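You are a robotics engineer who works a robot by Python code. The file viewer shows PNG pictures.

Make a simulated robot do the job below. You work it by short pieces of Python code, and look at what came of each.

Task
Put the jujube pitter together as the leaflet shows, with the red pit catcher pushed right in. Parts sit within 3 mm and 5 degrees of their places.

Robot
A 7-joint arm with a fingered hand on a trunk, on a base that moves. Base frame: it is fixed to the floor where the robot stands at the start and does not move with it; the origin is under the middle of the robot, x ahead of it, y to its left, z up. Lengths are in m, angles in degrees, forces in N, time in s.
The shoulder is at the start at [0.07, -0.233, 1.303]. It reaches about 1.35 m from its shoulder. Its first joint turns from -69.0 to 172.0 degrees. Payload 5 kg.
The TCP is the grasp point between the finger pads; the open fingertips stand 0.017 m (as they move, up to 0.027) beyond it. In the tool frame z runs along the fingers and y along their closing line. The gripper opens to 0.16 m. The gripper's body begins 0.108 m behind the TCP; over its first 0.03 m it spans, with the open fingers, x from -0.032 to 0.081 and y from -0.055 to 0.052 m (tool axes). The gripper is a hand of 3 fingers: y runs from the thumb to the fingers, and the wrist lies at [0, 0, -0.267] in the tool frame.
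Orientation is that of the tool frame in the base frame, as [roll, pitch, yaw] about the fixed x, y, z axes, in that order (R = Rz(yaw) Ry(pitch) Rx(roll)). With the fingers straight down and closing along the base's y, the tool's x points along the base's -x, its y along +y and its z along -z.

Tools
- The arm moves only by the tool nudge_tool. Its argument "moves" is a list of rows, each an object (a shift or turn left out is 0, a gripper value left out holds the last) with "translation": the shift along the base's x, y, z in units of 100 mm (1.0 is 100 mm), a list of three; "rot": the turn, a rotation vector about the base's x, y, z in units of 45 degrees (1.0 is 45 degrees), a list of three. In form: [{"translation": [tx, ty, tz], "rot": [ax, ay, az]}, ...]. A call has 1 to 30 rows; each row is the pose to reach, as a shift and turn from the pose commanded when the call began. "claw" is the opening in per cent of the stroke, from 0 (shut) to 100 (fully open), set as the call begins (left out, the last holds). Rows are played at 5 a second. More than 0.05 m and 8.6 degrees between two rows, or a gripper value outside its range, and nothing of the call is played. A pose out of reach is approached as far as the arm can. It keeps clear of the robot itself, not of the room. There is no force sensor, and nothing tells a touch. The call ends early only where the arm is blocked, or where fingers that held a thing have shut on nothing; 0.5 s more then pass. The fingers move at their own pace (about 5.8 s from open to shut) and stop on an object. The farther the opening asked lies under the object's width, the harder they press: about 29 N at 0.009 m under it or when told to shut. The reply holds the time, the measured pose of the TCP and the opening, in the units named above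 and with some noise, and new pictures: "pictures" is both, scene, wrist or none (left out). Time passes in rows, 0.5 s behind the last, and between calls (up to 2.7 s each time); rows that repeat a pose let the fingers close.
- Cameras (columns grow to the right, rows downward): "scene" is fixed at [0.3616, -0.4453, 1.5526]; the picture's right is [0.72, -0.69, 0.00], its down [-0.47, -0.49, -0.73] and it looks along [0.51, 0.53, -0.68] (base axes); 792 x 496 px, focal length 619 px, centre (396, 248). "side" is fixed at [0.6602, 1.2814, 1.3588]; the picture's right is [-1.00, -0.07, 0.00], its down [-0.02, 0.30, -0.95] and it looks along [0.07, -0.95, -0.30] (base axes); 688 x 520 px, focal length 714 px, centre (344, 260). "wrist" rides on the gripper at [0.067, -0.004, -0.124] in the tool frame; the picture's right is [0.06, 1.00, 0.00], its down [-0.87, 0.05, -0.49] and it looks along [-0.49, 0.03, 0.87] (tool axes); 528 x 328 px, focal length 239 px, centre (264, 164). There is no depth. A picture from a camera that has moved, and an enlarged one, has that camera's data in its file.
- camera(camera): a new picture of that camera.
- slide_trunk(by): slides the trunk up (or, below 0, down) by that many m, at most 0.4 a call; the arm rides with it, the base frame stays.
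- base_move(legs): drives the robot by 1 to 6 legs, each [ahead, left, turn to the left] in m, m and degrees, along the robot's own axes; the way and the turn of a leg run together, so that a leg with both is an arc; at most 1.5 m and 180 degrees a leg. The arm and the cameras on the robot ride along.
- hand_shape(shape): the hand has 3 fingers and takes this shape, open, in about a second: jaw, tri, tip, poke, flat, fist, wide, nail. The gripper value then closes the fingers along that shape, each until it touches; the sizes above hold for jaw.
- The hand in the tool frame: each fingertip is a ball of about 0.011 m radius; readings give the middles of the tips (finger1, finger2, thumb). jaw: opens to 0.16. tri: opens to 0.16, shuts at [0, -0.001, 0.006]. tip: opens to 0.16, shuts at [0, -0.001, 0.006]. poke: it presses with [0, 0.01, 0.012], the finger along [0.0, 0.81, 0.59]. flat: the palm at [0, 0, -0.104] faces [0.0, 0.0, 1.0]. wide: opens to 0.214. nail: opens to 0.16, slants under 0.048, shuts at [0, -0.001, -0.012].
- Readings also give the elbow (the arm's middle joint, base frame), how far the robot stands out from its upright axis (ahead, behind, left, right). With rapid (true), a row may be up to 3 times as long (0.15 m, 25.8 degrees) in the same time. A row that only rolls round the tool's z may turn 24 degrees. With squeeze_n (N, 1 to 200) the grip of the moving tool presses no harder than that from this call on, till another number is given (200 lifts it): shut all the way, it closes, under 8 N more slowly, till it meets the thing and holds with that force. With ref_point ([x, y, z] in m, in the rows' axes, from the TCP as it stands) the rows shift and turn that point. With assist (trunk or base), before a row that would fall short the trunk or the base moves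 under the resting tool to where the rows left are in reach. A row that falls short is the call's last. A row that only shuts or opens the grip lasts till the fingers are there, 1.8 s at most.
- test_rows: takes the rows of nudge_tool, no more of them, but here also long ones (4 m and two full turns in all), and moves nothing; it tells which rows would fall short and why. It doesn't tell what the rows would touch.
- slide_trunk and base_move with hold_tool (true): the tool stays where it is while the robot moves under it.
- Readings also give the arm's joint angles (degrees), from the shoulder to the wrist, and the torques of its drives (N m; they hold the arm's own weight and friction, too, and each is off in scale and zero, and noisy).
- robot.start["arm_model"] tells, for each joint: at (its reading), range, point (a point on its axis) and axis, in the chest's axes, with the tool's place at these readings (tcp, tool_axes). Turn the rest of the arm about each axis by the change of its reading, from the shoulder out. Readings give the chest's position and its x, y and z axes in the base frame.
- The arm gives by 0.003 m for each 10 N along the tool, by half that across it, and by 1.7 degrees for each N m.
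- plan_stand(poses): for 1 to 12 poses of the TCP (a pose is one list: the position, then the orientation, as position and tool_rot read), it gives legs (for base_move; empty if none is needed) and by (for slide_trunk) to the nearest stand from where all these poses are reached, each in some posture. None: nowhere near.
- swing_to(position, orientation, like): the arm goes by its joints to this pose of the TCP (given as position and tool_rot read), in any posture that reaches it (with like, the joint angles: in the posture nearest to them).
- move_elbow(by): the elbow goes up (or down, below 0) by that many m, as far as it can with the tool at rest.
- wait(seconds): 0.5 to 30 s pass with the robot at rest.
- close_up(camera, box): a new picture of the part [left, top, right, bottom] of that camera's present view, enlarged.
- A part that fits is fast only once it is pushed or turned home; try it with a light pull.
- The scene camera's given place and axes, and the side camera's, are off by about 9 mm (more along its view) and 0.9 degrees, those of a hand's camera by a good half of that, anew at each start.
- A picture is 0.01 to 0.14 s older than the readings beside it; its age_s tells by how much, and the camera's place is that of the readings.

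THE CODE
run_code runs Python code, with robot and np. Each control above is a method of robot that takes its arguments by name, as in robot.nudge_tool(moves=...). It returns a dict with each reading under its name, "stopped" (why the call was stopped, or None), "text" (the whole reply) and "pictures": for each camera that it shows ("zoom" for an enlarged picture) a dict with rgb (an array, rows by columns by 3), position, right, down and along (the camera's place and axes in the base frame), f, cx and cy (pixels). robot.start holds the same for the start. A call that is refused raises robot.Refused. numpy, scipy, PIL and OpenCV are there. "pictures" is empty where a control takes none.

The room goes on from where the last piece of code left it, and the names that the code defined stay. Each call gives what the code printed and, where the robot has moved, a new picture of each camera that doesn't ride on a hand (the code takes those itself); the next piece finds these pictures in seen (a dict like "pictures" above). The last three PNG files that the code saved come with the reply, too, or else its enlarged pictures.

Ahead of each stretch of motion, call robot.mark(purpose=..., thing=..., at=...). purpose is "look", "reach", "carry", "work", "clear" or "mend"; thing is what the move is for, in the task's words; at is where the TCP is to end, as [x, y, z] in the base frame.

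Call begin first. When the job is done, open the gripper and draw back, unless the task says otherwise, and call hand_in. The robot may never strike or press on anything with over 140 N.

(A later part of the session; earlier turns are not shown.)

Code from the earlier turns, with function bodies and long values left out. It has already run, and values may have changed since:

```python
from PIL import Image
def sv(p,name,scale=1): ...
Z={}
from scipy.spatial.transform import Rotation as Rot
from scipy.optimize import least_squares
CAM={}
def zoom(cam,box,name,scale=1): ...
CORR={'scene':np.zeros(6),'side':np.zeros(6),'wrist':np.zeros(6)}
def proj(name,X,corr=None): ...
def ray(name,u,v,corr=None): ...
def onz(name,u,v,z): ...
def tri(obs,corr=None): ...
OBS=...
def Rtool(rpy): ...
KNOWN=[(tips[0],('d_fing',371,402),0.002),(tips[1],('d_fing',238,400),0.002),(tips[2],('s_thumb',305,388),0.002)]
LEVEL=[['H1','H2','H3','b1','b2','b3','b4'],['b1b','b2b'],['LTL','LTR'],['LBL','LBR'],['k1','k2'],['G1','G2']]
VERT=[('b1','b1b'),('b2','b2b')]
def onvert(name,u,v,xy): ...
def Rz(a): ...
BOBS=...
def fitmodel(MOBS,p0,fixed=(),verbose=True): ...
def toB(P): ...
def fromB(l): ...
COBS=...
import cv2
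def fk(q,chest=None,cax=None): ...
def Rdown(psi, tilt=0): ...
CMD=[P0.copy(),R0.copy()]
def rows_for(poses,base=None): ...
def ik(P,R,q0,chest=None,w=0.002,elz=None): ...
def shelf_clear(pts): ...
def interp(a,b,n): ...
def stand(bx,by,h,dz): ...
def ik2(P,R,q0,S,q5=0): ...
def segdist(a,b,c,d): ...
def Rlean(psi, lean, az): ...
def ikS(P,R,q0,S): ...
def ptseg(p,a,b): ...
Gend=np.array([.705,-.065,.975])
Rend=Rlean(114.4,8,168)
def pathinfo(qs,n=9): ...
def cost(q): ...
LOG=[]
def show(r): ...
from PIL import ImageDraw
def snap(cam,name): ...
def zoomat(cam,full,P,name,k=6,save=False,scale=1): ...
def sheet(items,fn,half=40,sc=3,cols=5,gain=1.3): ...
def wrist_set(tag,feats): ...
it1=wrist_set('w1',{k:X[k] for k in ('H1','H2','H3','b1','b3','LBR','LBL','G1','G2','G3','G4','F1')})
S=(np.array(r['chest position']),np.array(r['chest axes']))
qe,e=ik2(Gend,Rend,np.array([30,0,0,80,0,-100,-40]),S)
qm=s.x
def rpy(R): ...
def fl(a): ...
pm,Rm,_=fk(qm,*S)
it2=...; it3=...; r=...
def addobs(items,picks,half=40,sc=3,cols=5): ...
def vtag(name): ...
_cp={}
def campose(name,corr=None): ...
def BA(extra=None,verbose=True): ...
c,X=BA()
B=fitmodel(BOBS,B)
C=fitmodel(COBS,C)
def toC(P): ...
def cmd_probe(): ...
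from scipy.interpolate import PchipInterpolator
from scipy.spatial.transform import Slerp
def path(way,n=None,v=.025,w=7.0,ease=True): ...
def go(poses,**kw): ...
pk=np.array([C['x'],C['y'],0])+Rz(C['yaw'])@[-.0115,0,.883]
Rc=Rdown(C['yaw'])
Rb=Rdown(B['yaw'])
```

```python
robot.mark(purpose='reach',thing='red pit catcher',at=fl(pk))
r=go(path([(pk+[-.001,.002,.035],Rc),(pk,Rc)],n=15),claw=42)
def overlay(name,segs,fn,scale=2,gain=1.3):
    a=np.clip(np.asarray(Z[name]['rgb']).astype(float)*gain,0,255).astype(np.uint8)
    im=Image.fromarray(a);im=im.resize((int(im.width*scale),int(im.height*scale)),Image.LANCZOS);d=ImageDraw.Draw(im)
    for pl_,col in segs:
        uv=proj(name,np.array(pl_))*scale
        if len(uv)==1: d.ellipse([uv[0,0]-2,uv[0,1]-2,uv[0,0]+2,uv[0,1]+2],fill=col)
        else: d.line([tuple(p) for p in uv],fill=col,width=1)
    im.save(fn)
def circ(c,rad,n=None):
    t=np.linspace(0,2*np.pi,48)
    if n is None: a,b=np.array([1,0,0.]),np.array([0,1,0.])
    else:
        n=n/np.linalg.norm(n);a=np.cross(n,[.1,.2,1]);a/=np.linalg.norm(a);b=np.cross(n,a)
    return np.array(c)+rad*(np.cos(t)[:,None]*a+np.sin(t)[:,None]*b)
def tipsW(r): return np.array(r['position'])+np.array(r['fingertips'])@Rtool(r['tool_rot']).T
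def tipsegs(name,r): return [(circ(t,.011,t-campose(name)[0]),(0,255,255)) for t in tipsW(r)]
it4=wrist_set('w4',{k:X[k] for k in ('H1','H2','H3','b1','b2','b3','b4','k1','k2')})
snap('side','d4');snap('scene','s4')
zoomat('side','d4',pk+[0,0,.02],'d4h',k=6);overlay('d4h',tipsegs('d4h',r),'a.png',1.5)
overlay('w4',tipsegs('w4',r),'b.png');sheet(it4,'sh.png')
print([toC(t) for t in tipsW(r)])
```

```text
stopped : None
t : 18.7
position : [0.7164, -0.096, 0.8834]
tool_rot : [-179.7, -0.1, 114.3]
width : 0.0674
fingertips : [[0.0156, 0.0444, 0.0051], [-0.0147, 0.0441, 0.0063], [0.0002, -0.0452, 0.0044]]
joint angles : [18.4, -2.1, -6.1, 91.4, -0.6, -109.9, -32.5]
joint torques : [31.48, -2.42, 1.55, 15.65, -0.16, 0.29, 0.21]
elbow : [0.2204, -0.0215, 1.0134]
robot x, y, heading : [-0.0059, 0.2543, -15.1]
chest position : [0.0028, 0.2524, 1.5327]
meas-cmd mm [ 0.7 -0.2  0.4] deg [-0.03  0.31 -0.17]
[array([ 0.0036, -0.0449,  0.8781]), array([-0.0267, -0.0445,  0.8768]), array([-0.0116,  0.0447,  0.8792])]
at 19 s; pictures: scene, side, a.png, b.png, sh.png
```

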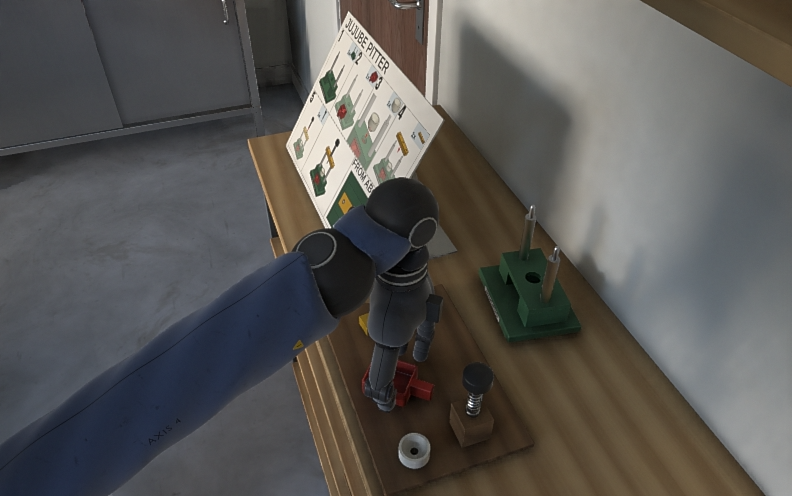

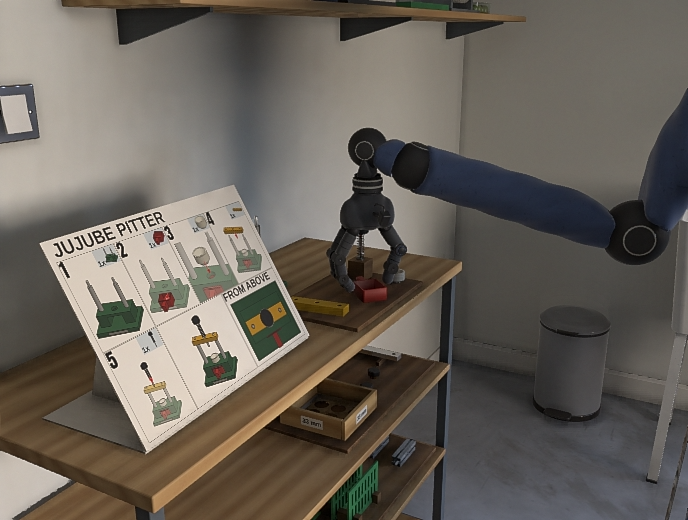

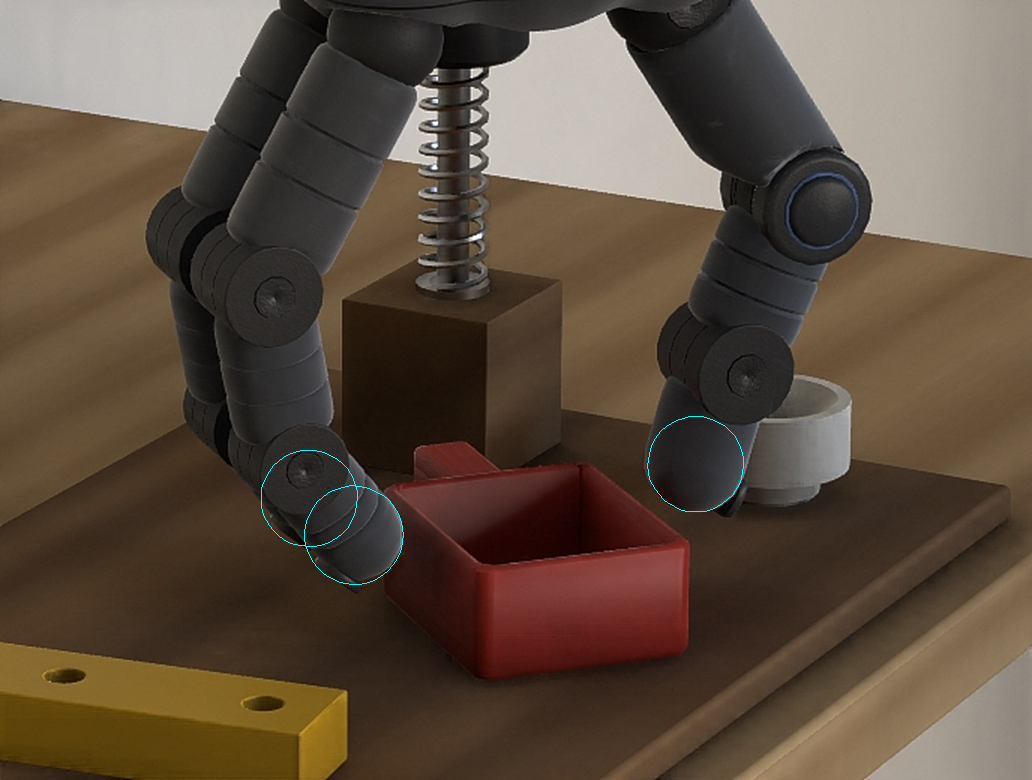

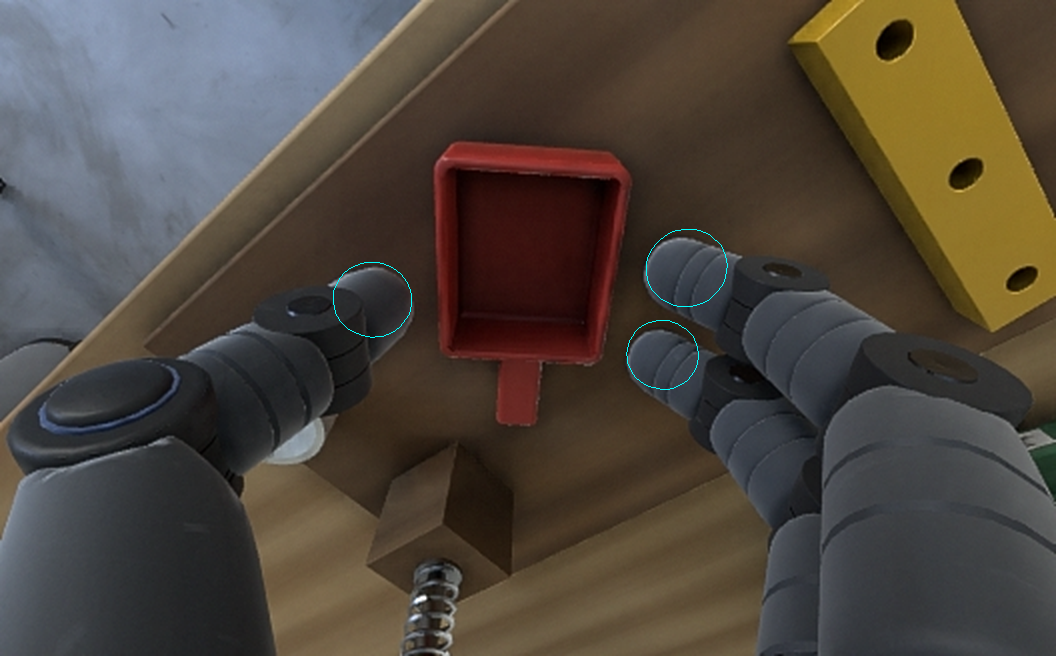

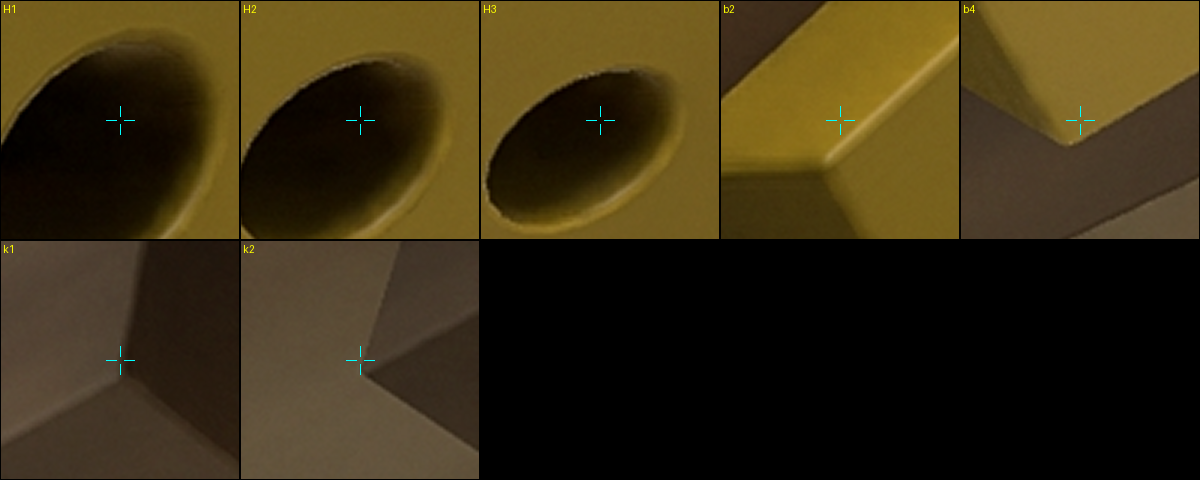

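```python
addobs(it4,[(585,149),(340,155),(826,166),(1069,148),(125,375),(363,374)])
T4=tipsW(r)
KNOWN+= [(T4[2],('d4h',694/1.5,464/1.5),.0008),(T4[0],('d4h',354/1.5,533/1.5),.0008),(T4[2],('w4',374/2,305/2),.001),(T4[0],('w4',684/2,273/2),.001),(T4[1],('w4',660/2,361/2),.001)]
c,X=BA(); CORR.update(c)
for P,(n_,u,v),_ in KNOWN: print(n_,np.round((proj(n_,P)-[u,v])*np.linalg.norm(P-Z[n_]['position'])/Z[n_]['f']*1000,1))
B=fitmodel(BOBS,B); C=fitmodel(COBS,C)
print([toC(t) for t in tipsW(r)])
```

```text
scene [ 1.05 -1.55 -0.95] [0.907 0.735 0.313]
side [ 5.32  2.56 -5.29] [-0.033 -0.303  0.094]
wrist [ 1.71 -3.    2.55] [-0.43   0.202  0.019]
w0 [-0.15  0.06 -0.22] [-0.054 -0.021 -0.034]
w1 [0.27 0.02 0.17] [-0.012  0.155  0.004]
w2 [-0.14  0.22  0.  ] [-0.027 -0.039 -0.017]
w3 [0.06 0.01 0.38] [ 0.007 -0.012  0.064]
w4 [ 0.   -0.39 -0.31] [ 0.075 -0.026 -0.012]
H1 [0.765  0.0095 0.8648] max res 0.7
H2 [ 0.8091 -0.0039  0.8649] max res 1.1
H3 [ 0.8533 -0.0173  0.865 ] max res 0.8
b1 [0.7557 0.0267 0.8648] max res 1.2
b2 [0.7478 0.     0.8648] max res 0.7
b1b [0.7557 0.0267 0.8494] max res 0.7
b2b [0.7478 0.     0.8494] max res 0.6
b3 [ 0.8706 -0.0081  0.8648] max res 0.5
b4 [ 0.8623 -0.0346  0.865 ] max res 1.6
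k1 [ 0.7269 -0.1795  0.891 ] max res 1.5
k2 [ 0.7103 -0.2157  0.8912] max res 0.8
LTL [1.1129 0.4399 1.1059] max res 0.5
LTR [0.9487 0.0516 1.106 ] max res 0.5
LBL [0.9746 0.499  0.8448] max res 0.7
LBR [0.8105 0.1108 0.8449] max res 1.5
G1 [0.8232 0.1243 0.8567] max res 0.7
G2 [0.8754 0.2473 0.8567] max res 0.7
G3 [0.8703 0.1041 0.9457] max res 0.6
G4 [0.8579 0.1376 0.9031] max res 0.4
F1 [0.9739 0.4891 0.8511] max res 0.5
pinR [ 0.9545 -0.1576  0.9969] max res 0.9
k1b [ 0.7268 -0.1795  0.8495] max res 0.5
sd first pt [0.0004 0.0005 0.0005] wrist [0.0005 0.0005 0.0005]
d_fing [-2.2  0.7]
d_fing [-0.8  0. ]
s_thumb [-1.6 -1.7]
d4h [ 0.5 -0.4]
d4h [0.2 0. ]
w4 [-0.  -0.3]
w4 [0.3 0. ]
w4 [ 0.4 -0.8]
{'x': 0.9799, 'y': -0.1194, 'yaw': -33.6253, 's': 0.0462, 'zpin': 0.9966, 'zsh': 0.9755, 'd': 0.0296, 'd2': 0.0348, 'w': 0.0618, 'zd': 0.8941, 'zp': 0.8568, 't': 0.0272, 'zt': 0.8859}
[ 0.7 -0.1 -0.2  0.1  0.   0.   0.1 -0.2 -0.2  0.2 -0.5  0.4 -0.3  0.1  0.5 -0.7  1.  -0.3  0.3 -0.2 -1.1 -0.3  0.1  0.3 -0.6  0.2 -0.2  0.4  0.1
  0.2  0.7 -0.3 -0.3  0.1]
{'x': 0.7111, 'y': -0.0857, 'yaw': 114.5197, 'l': 0.0303, 'w': 0.0249, 'zt': 0.8761, 'hl': 0.0596, 'hw': 0.0064, 'zh': 0.8736, 'zhb': 0.8537, 'zb': 0.8497}
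[-2.5  4.6 -0.2  0.3  1.4  0.2 -0.2 -1.5  1.5  2.5  0.4 -0.8  0.6 -1.5 -1.  -0.7  0.1  0.3  0.1  0.3 -1.4 -0.1 -1.8  0.7  0.8  0.7 -3.  -0.7 -2.6
 -1.5  1.9  0.4 -0.8 -0.2 -1.1 -0.1]
[array([ 0.0039, -0.0449,  0.8781]), array([-0.0264, -0.0445,  0.8768]), array([-0.0112,  0.0447,  0.8792])]
at 19 s; pictures: none, as the robot has not moved
```

```python
pk=CMD[0]+[0,-.0002,-.0118]
robot.mark(purpose='reach',thing='red pit catcher',at=fl(pk))
r=go(path([(pk,Rc)],n=2),claw=38)
r=go([(pk,Rc)],claw=0,squeeze_n=15)
print([toC(t) for t in tipsW(r)])
snap('wrist','w5');zoom('wrist',[160,60,380,220],'w5_red',2)
snap('side','d5');zoomat('side','d5',pk+[0,0,.02],'d5h',k=6);overlay('d5h',tipsegs('d5h',r),'a.png',1.5)
```

```text
stopped : None
t : 19.6
position : [0.7142, -0.0951, 0.8715]
tool_rot : [-179.7, -0.1, 114.3]
width : 0.0586
fingertips : [[0.0151, 0.0408, 0.0062], [-0.0145, 0.0401, 0.0069], [-0.0004, -0.041, 0.0047]]
joint angles : [18.0, -2.1, -6.1, 90.5, -0.7, -108.6, -32.4]
joint torques : [30.72, -1.22, 1.54, 15.7, -0.29, 0.24, 0.33]
elbow : [0.2142, -0.0169, 1.0106]
robot x, y, heading : [-0.0059, 0.2543, -15.1]
chest position : [0.0029, 0.2523, 1.5326]
meas-cmd mm [-1.5  0.9  0.3] deg [-0.03  0.31 -0.17]
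stopped : None
t : 20.9
position : [0.7143, -0.0951, 0.8716]
tool_rot : [-179.7, -0.1, 114.3]
width : 0.0467
fingertips : [[0.0153, 0.035, 0.0057], [-0.0149, 0.0333, 0.007], [0.0005, -0.0356, 0.0054]]
joint angles : [18.0, -2.1, -6.1, 90.5, -0.7, -108.6, -32.4]
joint torques : [30.15, -2.81, 1.13, 14.73, -0.03, 0.06, 0.08]
elbow : [0.2142, -0.0169, 1.0106]
robot x, y, heading : [-0.0059, 0.2543, -15.1]
chest position : [0.0029, 0.2523, 1.5326]
meas-cmd mm [-1.4  0.9  0.4] deg [-0.03  0.31 -0.17]
[array([ 0.0053, -0.034 ,  0.8657]), array([-0.0249, -0.0322,  0.8644]), array([-0.0092,  0.0367,  0.8664])]
w5_red (328, 528, 3) 490.4 251.7 213.2
at 21 s; pictures: scene, side, w5_red.png, a.png
```

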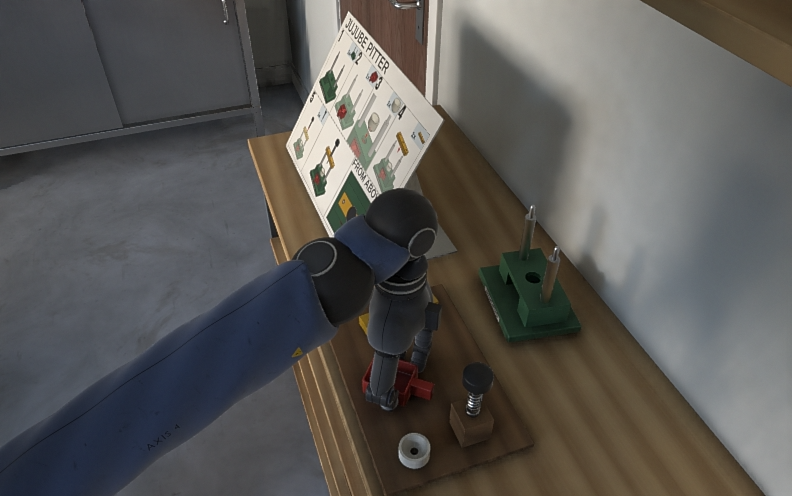

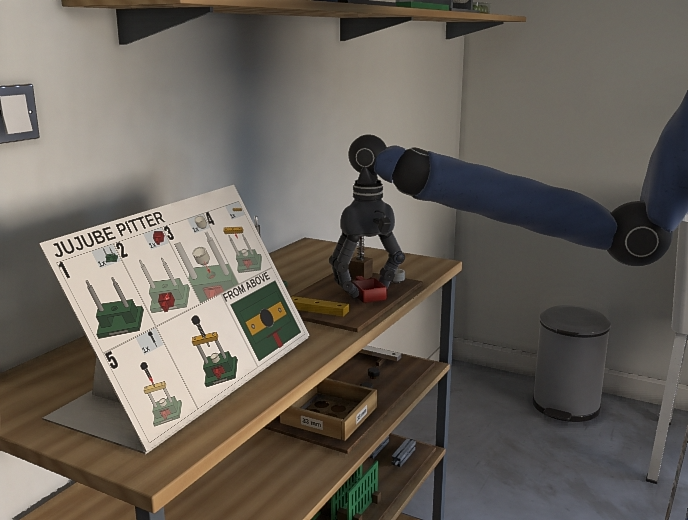

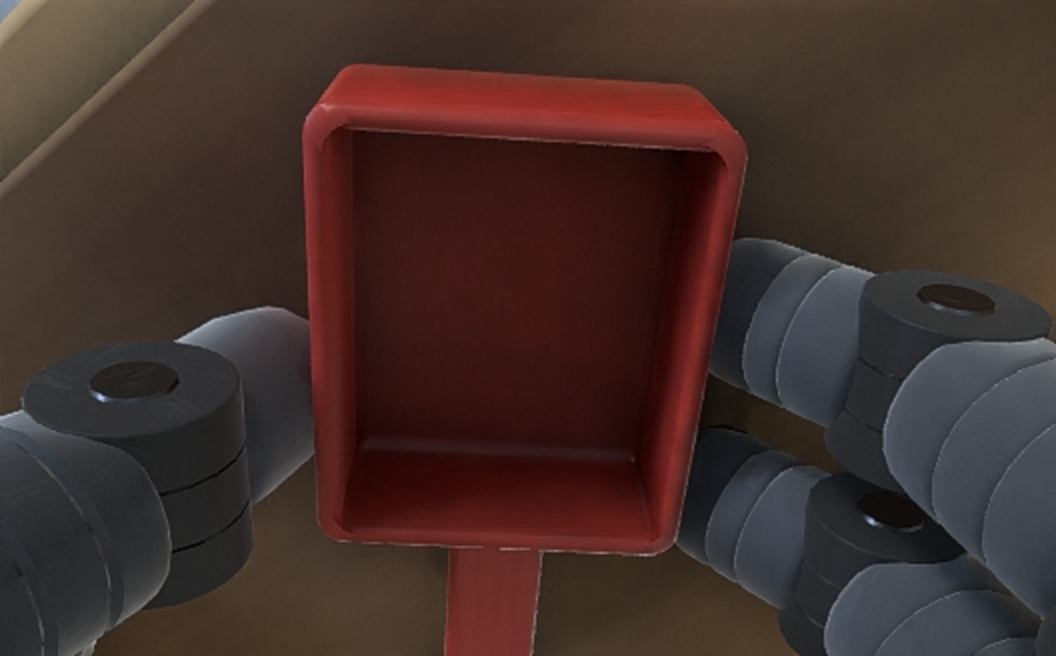

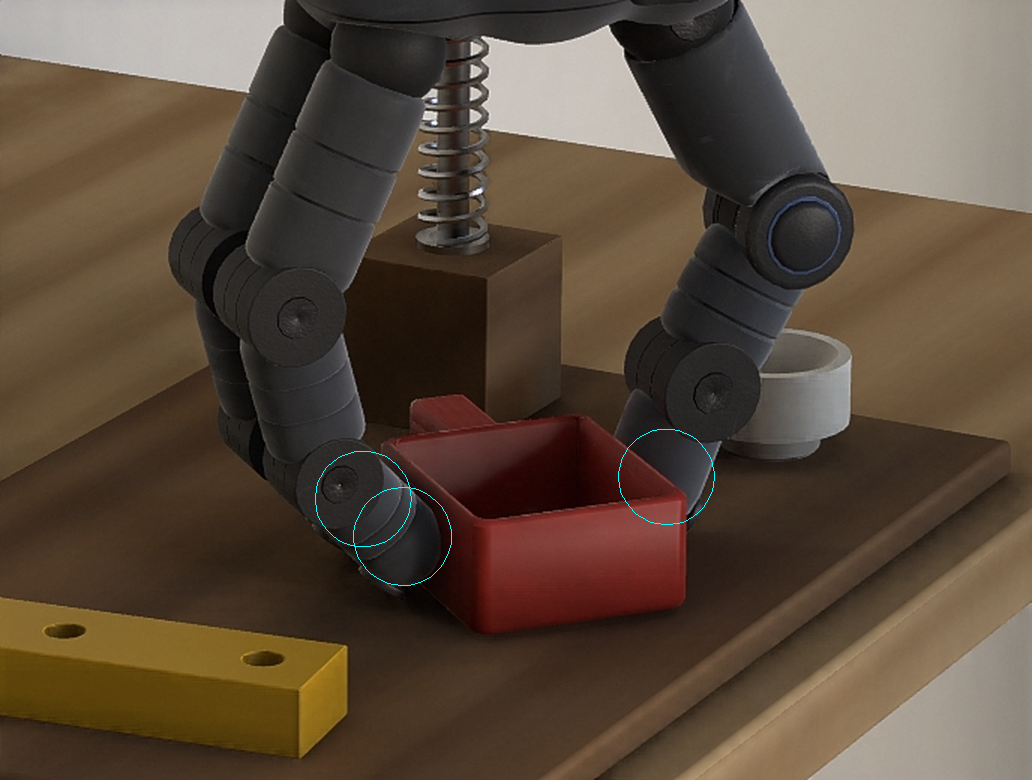

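```python
it5=wrist_set('w5',{k:X[k] for k in ('H3','b2','b4','k1','k2')})
sheet(it5,'sh.png')
def catcher_wire(P,R,l=.0308,w=.0257,h=.0265,col=(0,255,255)):
    f=lambda a:P+np.array(a)@R.T
    S_=[(f([[l,w,z],[l,-w,z],[-l,-w,z],[-l,w,z],[l,w,z]]),col) for z in (0,h)]
    S_+=[(f([[a*l,b*w,0],[a*l,b*w,h]]),col) for a in (1,-1) for b in (1,-1)]
    S_+=[(f([[-l,.007,.024],[-.06,.007,.024],[-.06,-.007,.024],[-l,-.007,.024]]),col)]
    return S_
cw=catcher_wire(np.array([C['x'],C['y'],C['zb']]),Rz(C['yaw']))
overlay('w5_red',cw,'a.png');overlay('d5h',cw,'b.png',1.5)
```

```text
at 21 s; pictures: sh.png, a.png, b.png
```

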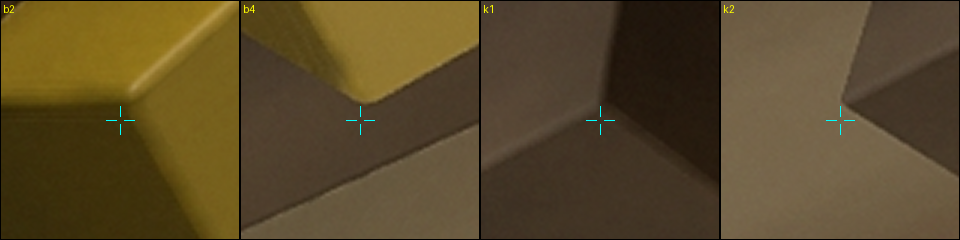

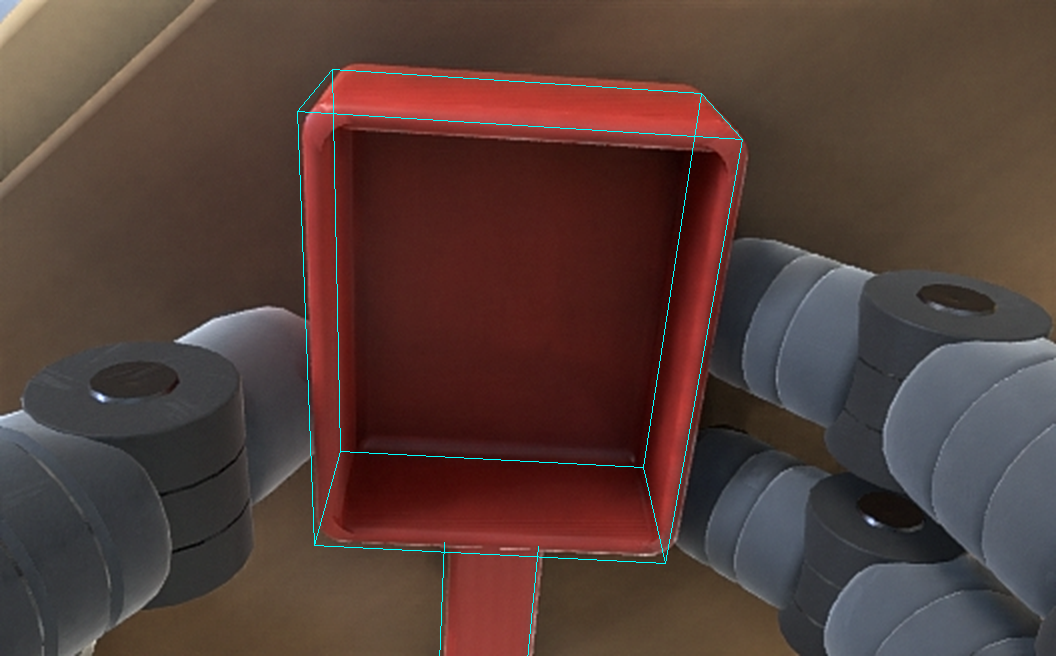

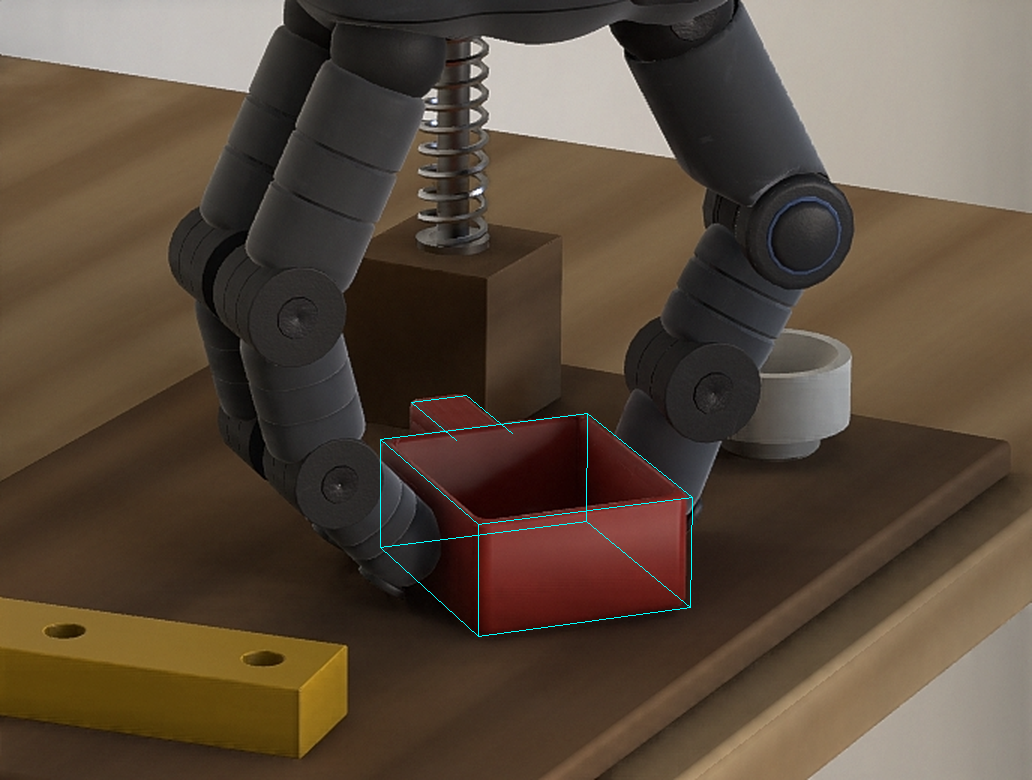

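```python
addobs(it5,[(129,102),(368,106),(604,101),(840,103)])
pre_in=fromB([-.080,0,.8825])
ps=path([(pk+[.001,0.001,.014],Rc),(pk+[.02,0.008,.032],Rdown(98)),(pk+[.085,0.025,.036],Rdown(35)),(fromB([-.125,0,.902]),Rdown(B['yaw']+6)),(fromB([-.097,0,.892]),Rb),(pre_in,Rb)],n=30,v=.018,w=7)
print(robot.test_rows(moves=rows_for(ps))['text'])
robot.mark(purpose='carry',thing='red pit catcher',at=fl(fromB([-.058,0,.8795])))
r=go(ps)
def base_feats():
    p=B
    return {'dFL':fromB([-p['d'],p['w'],p['zd']]),'dFR':fromB([-p['d'],-p['w'],p['zd']]),'dBL':fromB([p['d2'],p['w'],p['zd']]),'dBR':fromB([p['d2'],-p['w'],p['zd']]),'hole':fromB([0,0,p['zd']]),'pinL':fromB([0,p['s'],p['zpin']]),'pinR':fromB([0,-p['s'],p['zpin']])}
def base_wire(col=(255,255,0)):
    p=B;f=lambda a:np.array([fromB(x) for x in a])
    W=[(f([[-p['d'],p['w'],p['zd']],[-p['d'],-p['w'],p['zd']],[p['d2'],-p['w'],p['zd']],[p['d2'],p['w'],p['zd']],[-p['d'],p['w'],p['zd']]]),col),
       (f([[-p['d'],p['t'],p['zp']],[-p['d'],p['t'],p['zt']],[-p['d'],-p['t'],p['zt']],[-p['d'],-p['t'],p['zp']]]),col),(circ(fromB([0,0,p['zd']]),.0125),col)]
    return W
def toolpose(r): return np.array(r['position']),Rtool(r['tool_rot'])
Pt,Rt=toolpose(r)
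cw=catcher_wire(Pt+Rt@[.0103,-.0003,.0218],Rt@np.diag([1,-1,-1.]))
snap('wrist','w6');overlay('w6',cw+base_wire(),'a.png')
snap('scene','s6');zoomat('scene','s6',fromB([-.05,0,.875]),'s6b',k=5);overlay('s6b',cw+base_wire(),'b.png',1.7,1.6)
```

```text
every row is in reach
fingertips at the last pose, as now bent (base frame): [[0.906, -0.112, 0.876], [0.882, -0.095, 0.876], [0.933, -0.046, 0.878]]
stopped : stopped in row 11: the held thing left the tool; the commanded pose is now the measured one
t : 23.2
position : [0.7716, -0.0795, 0.9072]
tool_rot : [-179.9, -0.1, 63.6]
width : 0.0277
fingertips : [[0.0149, 0.0216, 0.0048], [-0.0152, 0.0221, 0.0055], [-0.0002, -0.0193, 0.003]]
joint angles : [25.2, 0.1, -15.3, 84.9, 19.2, -110.3, 7.0]
joint torques : [33.97, -0.93, 3.02, 15.97, -0.34, 0.14, 0.21]
elbow : [0.2713, -0.0477, 1.0424]
robot x, y, heading : [-0.0059, 0.2543, -15.1]
chest position : [0.0054, 0.2506, 1.5332]
t: 23.2
position: [0.7716, -0.0795, 0.9072]
tool_rot: [-179.9, -0.1, 63.6]
width: 0.0277
shape: jaw
fingertips: [[0.0149, 0.0216, 0.0048], [-0.0152, 0.0221, 0.0055], [-0.0002, -0.0193, 0.003]]
joint angles: [25.2, 0.1, -15.3, 84.9, 19.2, -110.3, 7.0]
joint torques: [33.97, -0.93, 3.02, 15.97, -0.34, 0.14, 0.21]
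elbow: [0.2713, -0.0477, 1.0424]
joints allow a turn about the tool's z of: [190.0, -140.0]
trunk travel left (down, up): [-0.923, 0.017]
robot x, y, heading: [-0.0059, 0.2543, -15.1]
stands out: [0.91, 0.28, 0.28, 0.307]
chest position: [0.0054, 0.2506, 1.5332]
chest axes: [[0.9655, -0.2603, -0.0043], [0.2603, 0.9655, 0.0022], [0.0035, -0.0032, 1.0]]
stopped in row 11: the held thing left the tool; the commanded pose is now the measured one
meas-cmd mm [55.9 16.5 36. ] deg [  0.11   0.1  -50.87]
at 24 s; pictures: scene, side, a.png, b.png
```

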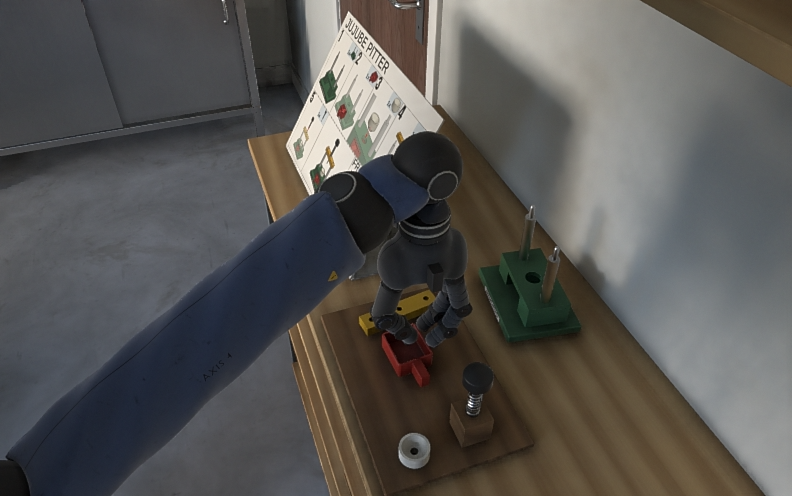

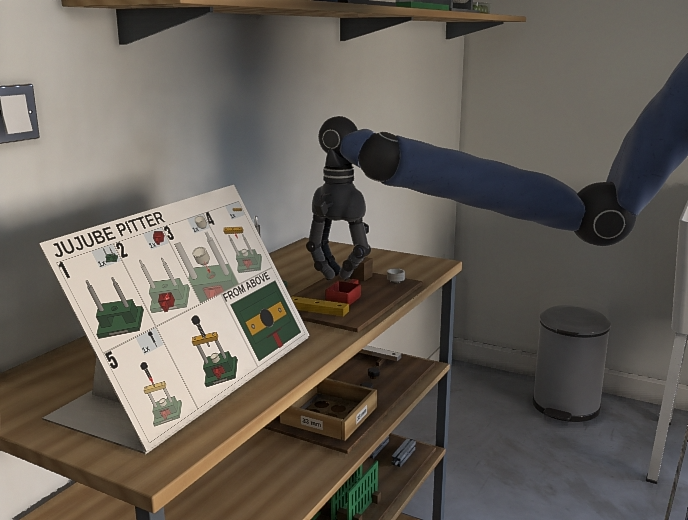

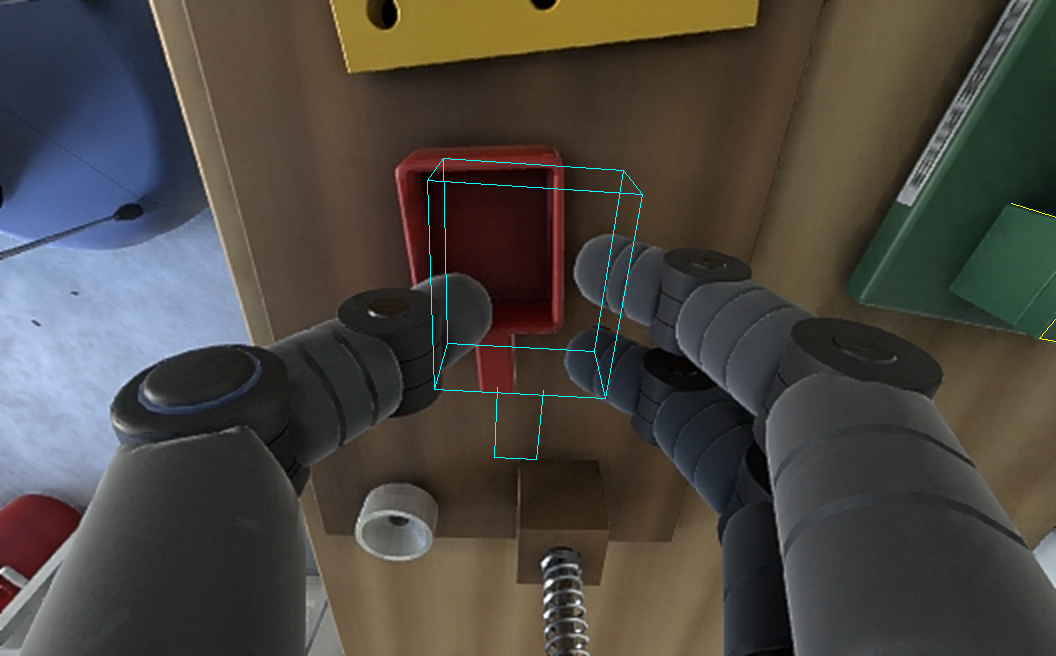

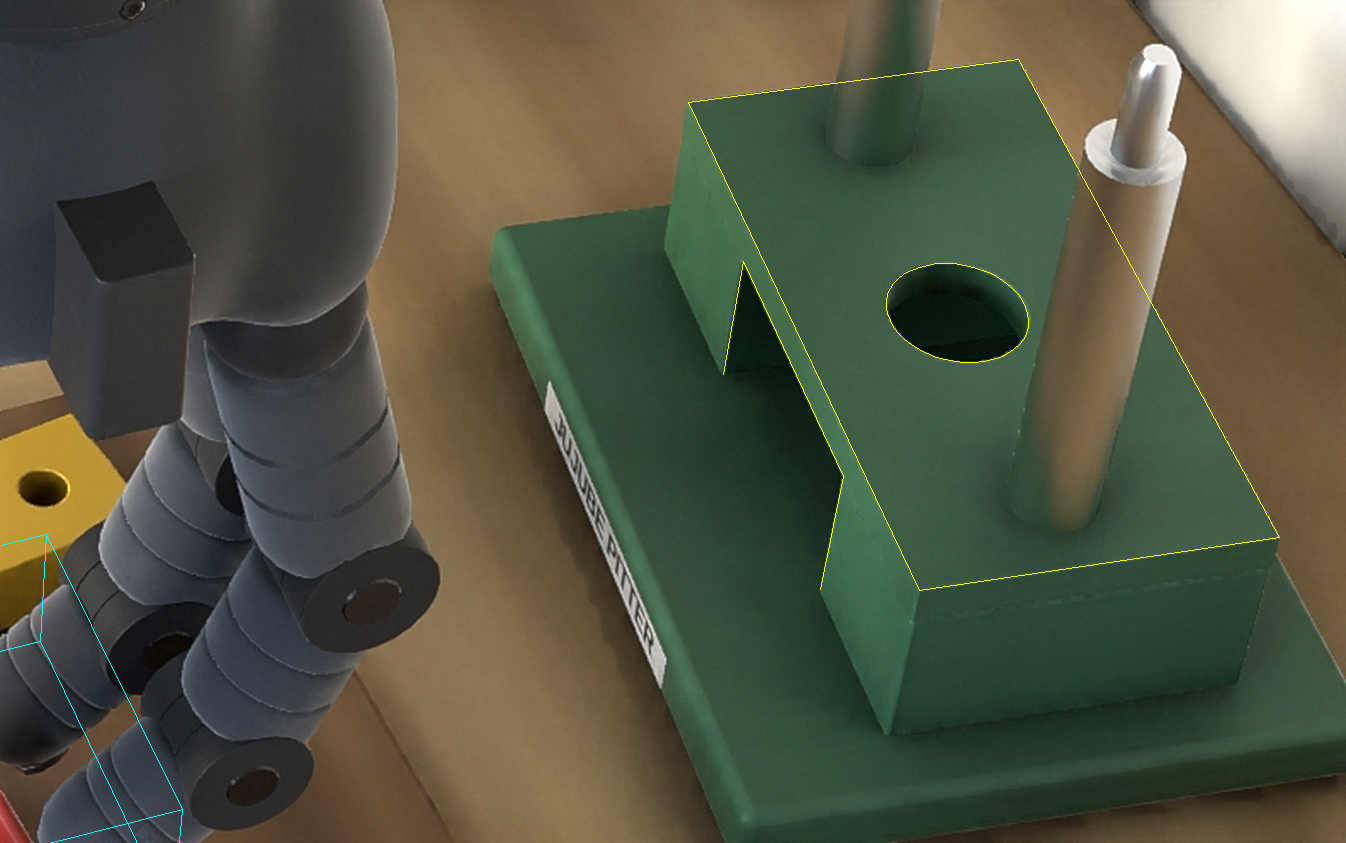

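```python
CMD[:]=list(toolpose(r))
print(cmd_probe())
zoom('wrist',[140,50,340,210],'w6_red',2)
snap('side','d6');zoomat('side','d6',[.765,-.075,.865],'d6r',k=6,save=True,scale=2)
zoomat('scene','s6',[.76,-.085,.865],'s6r',k=6,save=True,scale=2)
it6=wrist_set('w6',{**{k:X[k] for k in ('b2','b4','k1','k2')},'dFR':base_feats()['dFR']})
```

```text
[[-0.0086  0.0049 -0.0016]
 [-0.0071  0.0044 -0.0008]
 [ 0.0056 -0.0019 -0.0014]]
w6_red (328, 528, 3) 490.4 313.2 233.7
at 24 s; pictures: scene, side, w6_red.png, d6r.png, s6r.png
```

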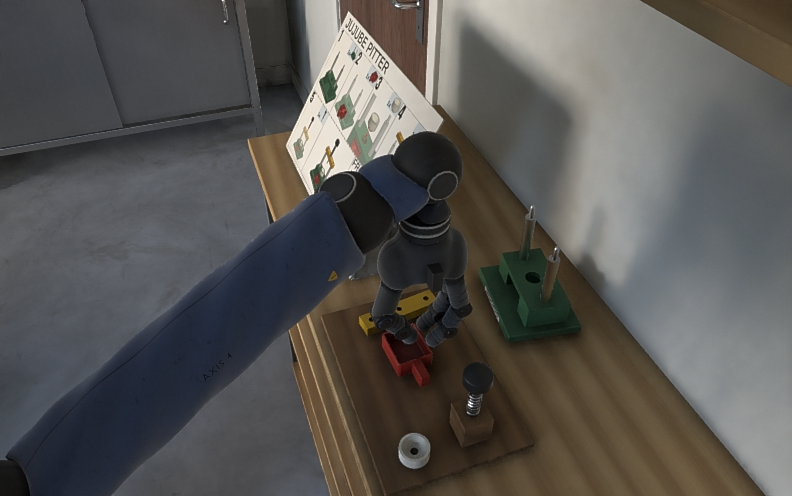

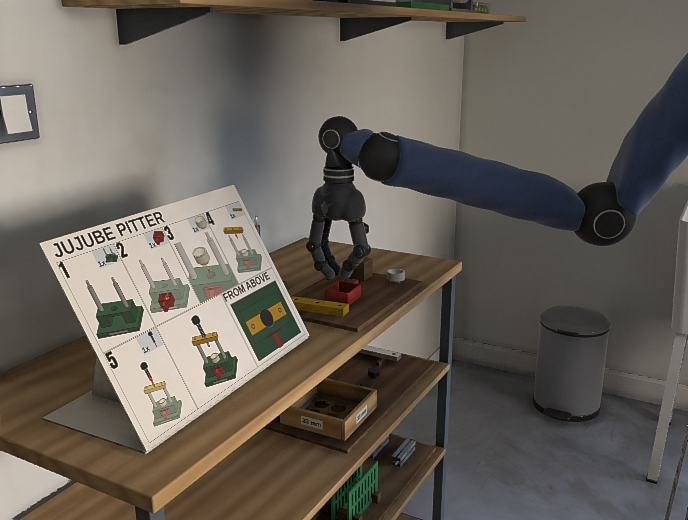

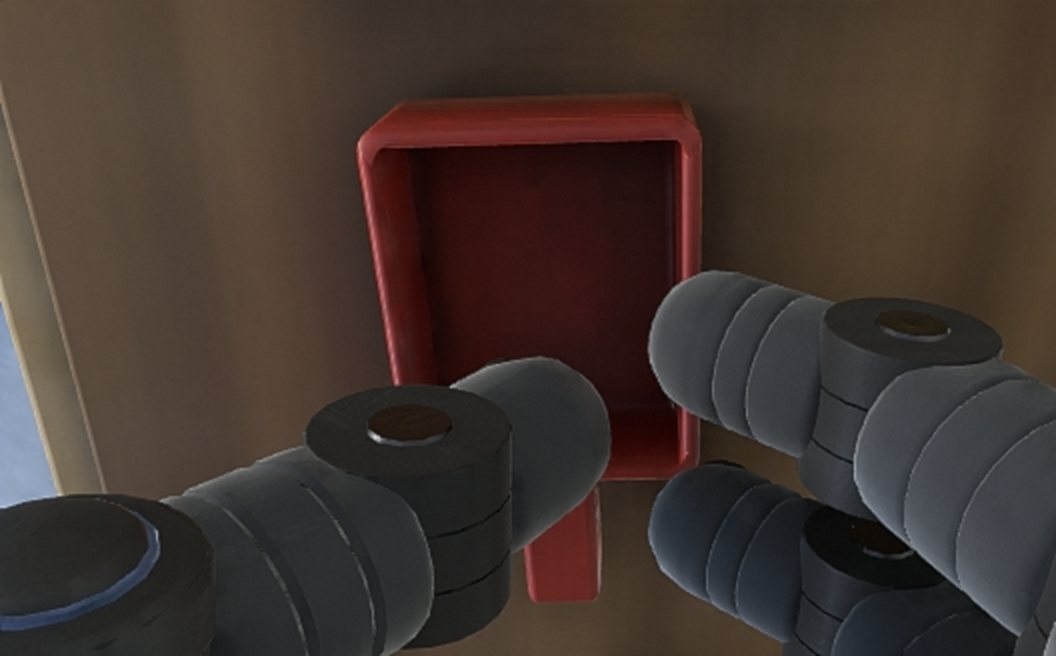

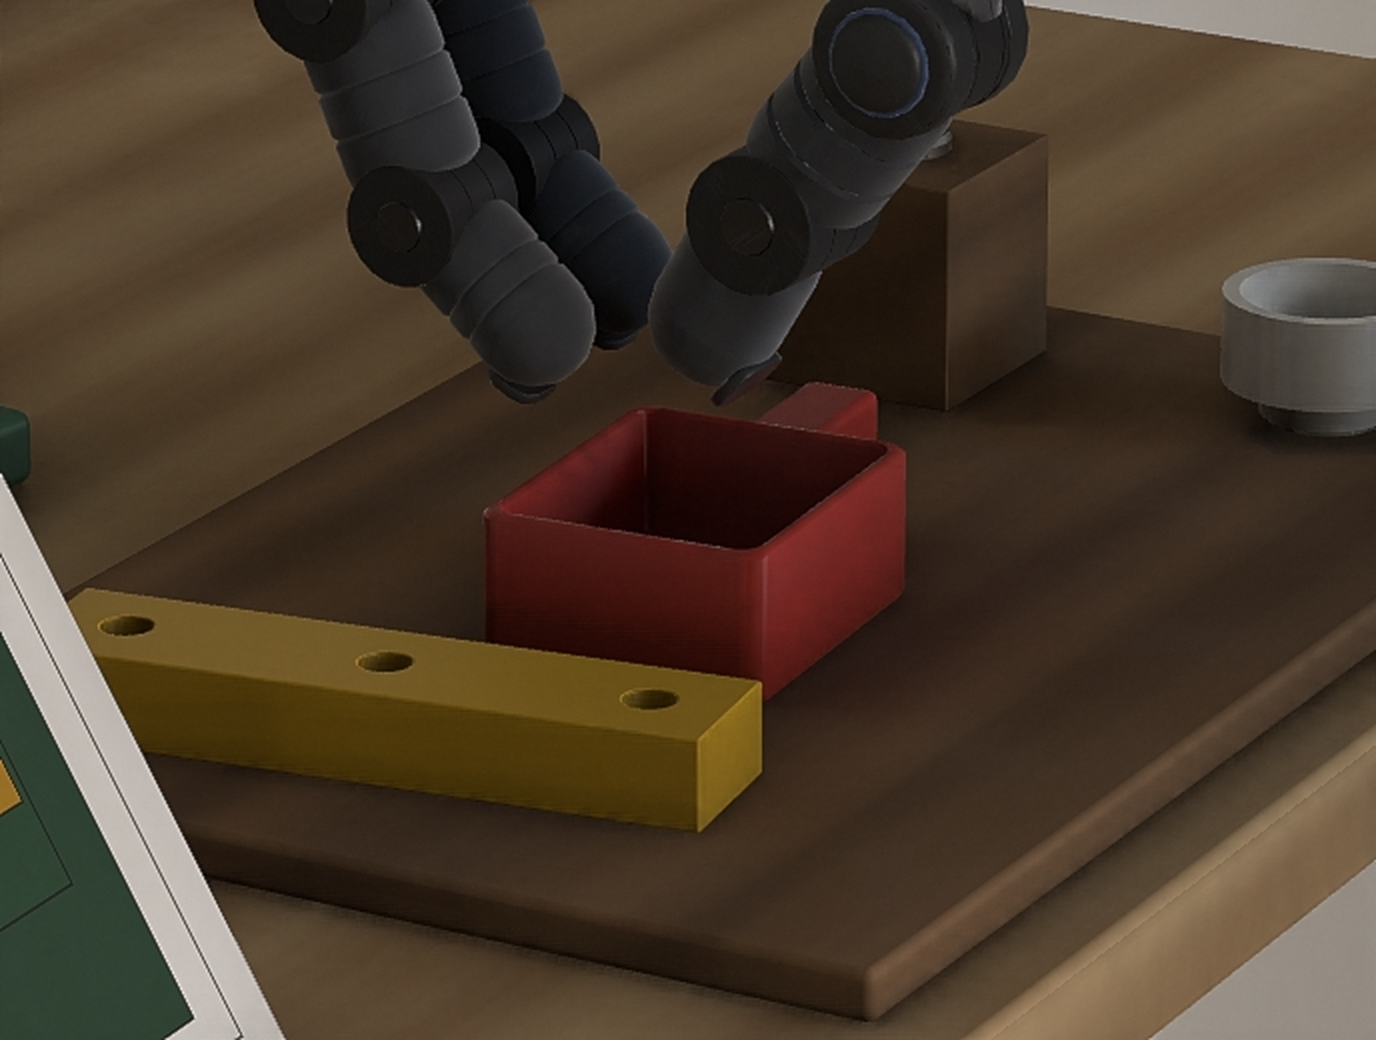

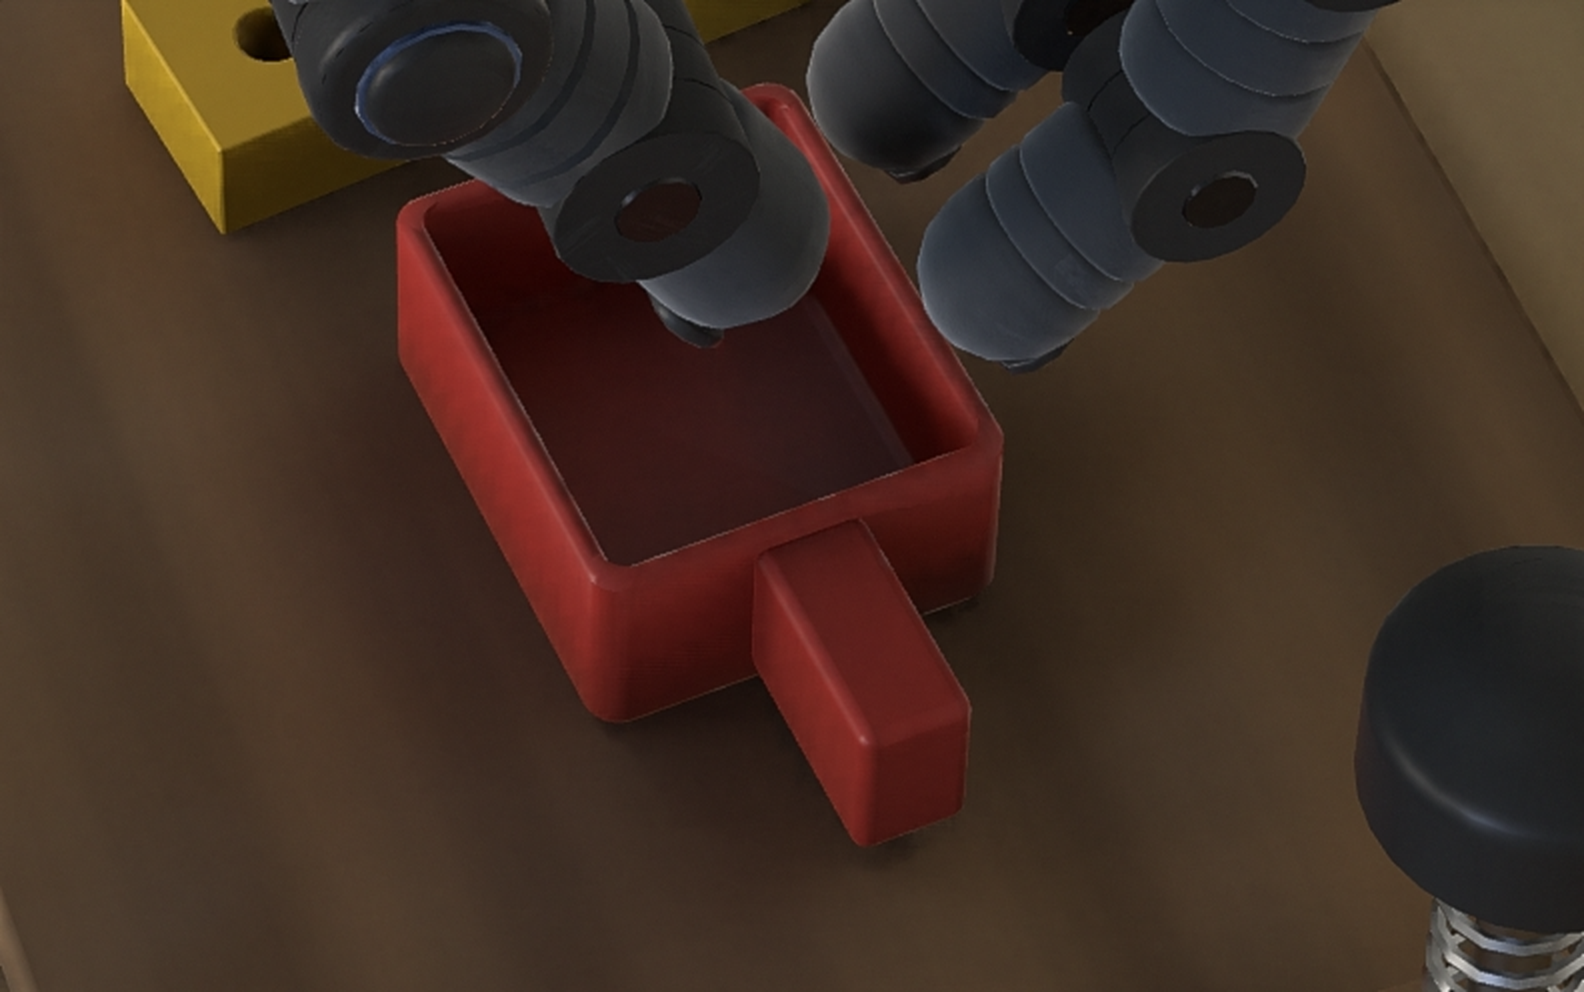

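```python
Cold=dict(C)
COBS2=[
 (lambda p:[p['l'],p['w'],p['zt']],'s6r',399/2,208/2),(lambda p:[p['l'],p['w'],p['zt']],'d6r',761/2,555/2),
 (lambda p:[p['l'],-p['w'],p['zt']],'s6r',785/2,80/2),(lambda p:[p['l'],-p['w'],p['zt']],'d6r',483/2,513/2),
 (lambda p:[-p['l'],-p['w'],p['zt']],'s6r',1006/2,441/2),(lambda p:[-p['l'],-p['w'],p['zt']],'d6r',639/2,406/2),
 (lambda p:[-p['l'],p['w'],p['zt']],'s6r',600/2,588/2),(lambda p:[-p['l'],p['w'],p['zt']],'d6r',907/2,446/2),
 (lambda p:[-p['hl'],-p['hw'],p['zh']],'s6r',971/2,704/2),(lambda p:[-p['hl'],p['hw'],p['zh']],'s6r',865/2,744/2),
 (lambda p:[-p['hl'],-p['hw'],p['zh']],'d6r',810/2,381/2),(lambda p:[-p['hl'],p['hw'],p['zh']],'d6r',877/2,391/2),
]
C=fitmodel(COBS2,dict(C,x=.765,y=-.07,yaw=70),fixed=('l','w','hl','hw','zh','zhb','zb','zt'))
Rc=Rdown(C['yaw']);pk=np.array([C['x'],C['y'],0])+Rz(C['yaw'])@[-.008,0,.8703]
robot.mark(purpose='mend',thing='red pit catcher',at=fl(pk))
ps=path([(pk+[0,0,.033],Rc)],n=9,ease=False)+[(pk+[0,0,d],Rc) for d in (.028,.022,.014,.007,.002,0)]
r=go(ps,claw=40)
print([toC(t) for t in tipsW(r)])
snap('wrist','w7');zoom('wrist',[160,60,380,220],'w7_red',2)
overlay('w7_red',catcher_wire(np.array([C['x'],C['y'],C['zb']]),Rz(C['yaw'])),'a.png')
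zoomat('scene','s6',pk,'s7r',k=6,save=True,scale=1.5)
```

```text
{'x': 0.7633, 'y': -0.0652, 'yaw': 69.1863, 'l': 0.0303, 'w': 0.0249, 'zt': 0.8761, 'hl': 0.0596, 'hw': 0.0064, 'zh': 0.8736, 'zhb': 0.8537, 'zb': 0.8497}
[-0.5 -0.8 -2.9  0.1 -2.1 -0.8  0.5 -0.4 -1.1  2.8  1.3 -0.8  3.2 -0.2 -0.9 -0.8 -0.4  1.   0.8 -0.1 -0.1  0.7 -0.3  0.6]
stopped : None
t : 28.2
position : [0.76, -0.0718, 0.8693]
tool_rot : [-179.9, -0.1, 69.1]
width : 0.0641
fingertips : [[0.0148, 0.042, 0.0059], [-0.0151, 0.0429, 0.0063], [-0.0001, -0.0442, 0.0051]]
joint angles : [22.9, -0.7, -14.3, 83.9, 17.0, -106.8, 3.0]
joint torques : [35.01, -3.18, 3.28, 14.95, -0.2, 0.16, 0.13]
elbow : [0.2554, -0.0365, 1.0272]
robot x, y, heading : [-0.0059, 0.2543, -15.1]
chest position : [0.005, 0.2508, 1.5331]
meas-cmd mm [-0.4  0.9 -1. ] deg [ 0.13  0.06 -0.09]
[array([ 0.0075, -0.0413,  0.8634]), array([-0.0224, -0.0422,  0.8629]), array([-0.0073,  0.0449,  0.8643])]
w7_red (328, 528, 3) 490.4 251.7 213.2
at 28 s; pictures: scene, side, w7_red.png, a.png, s7r.png
```

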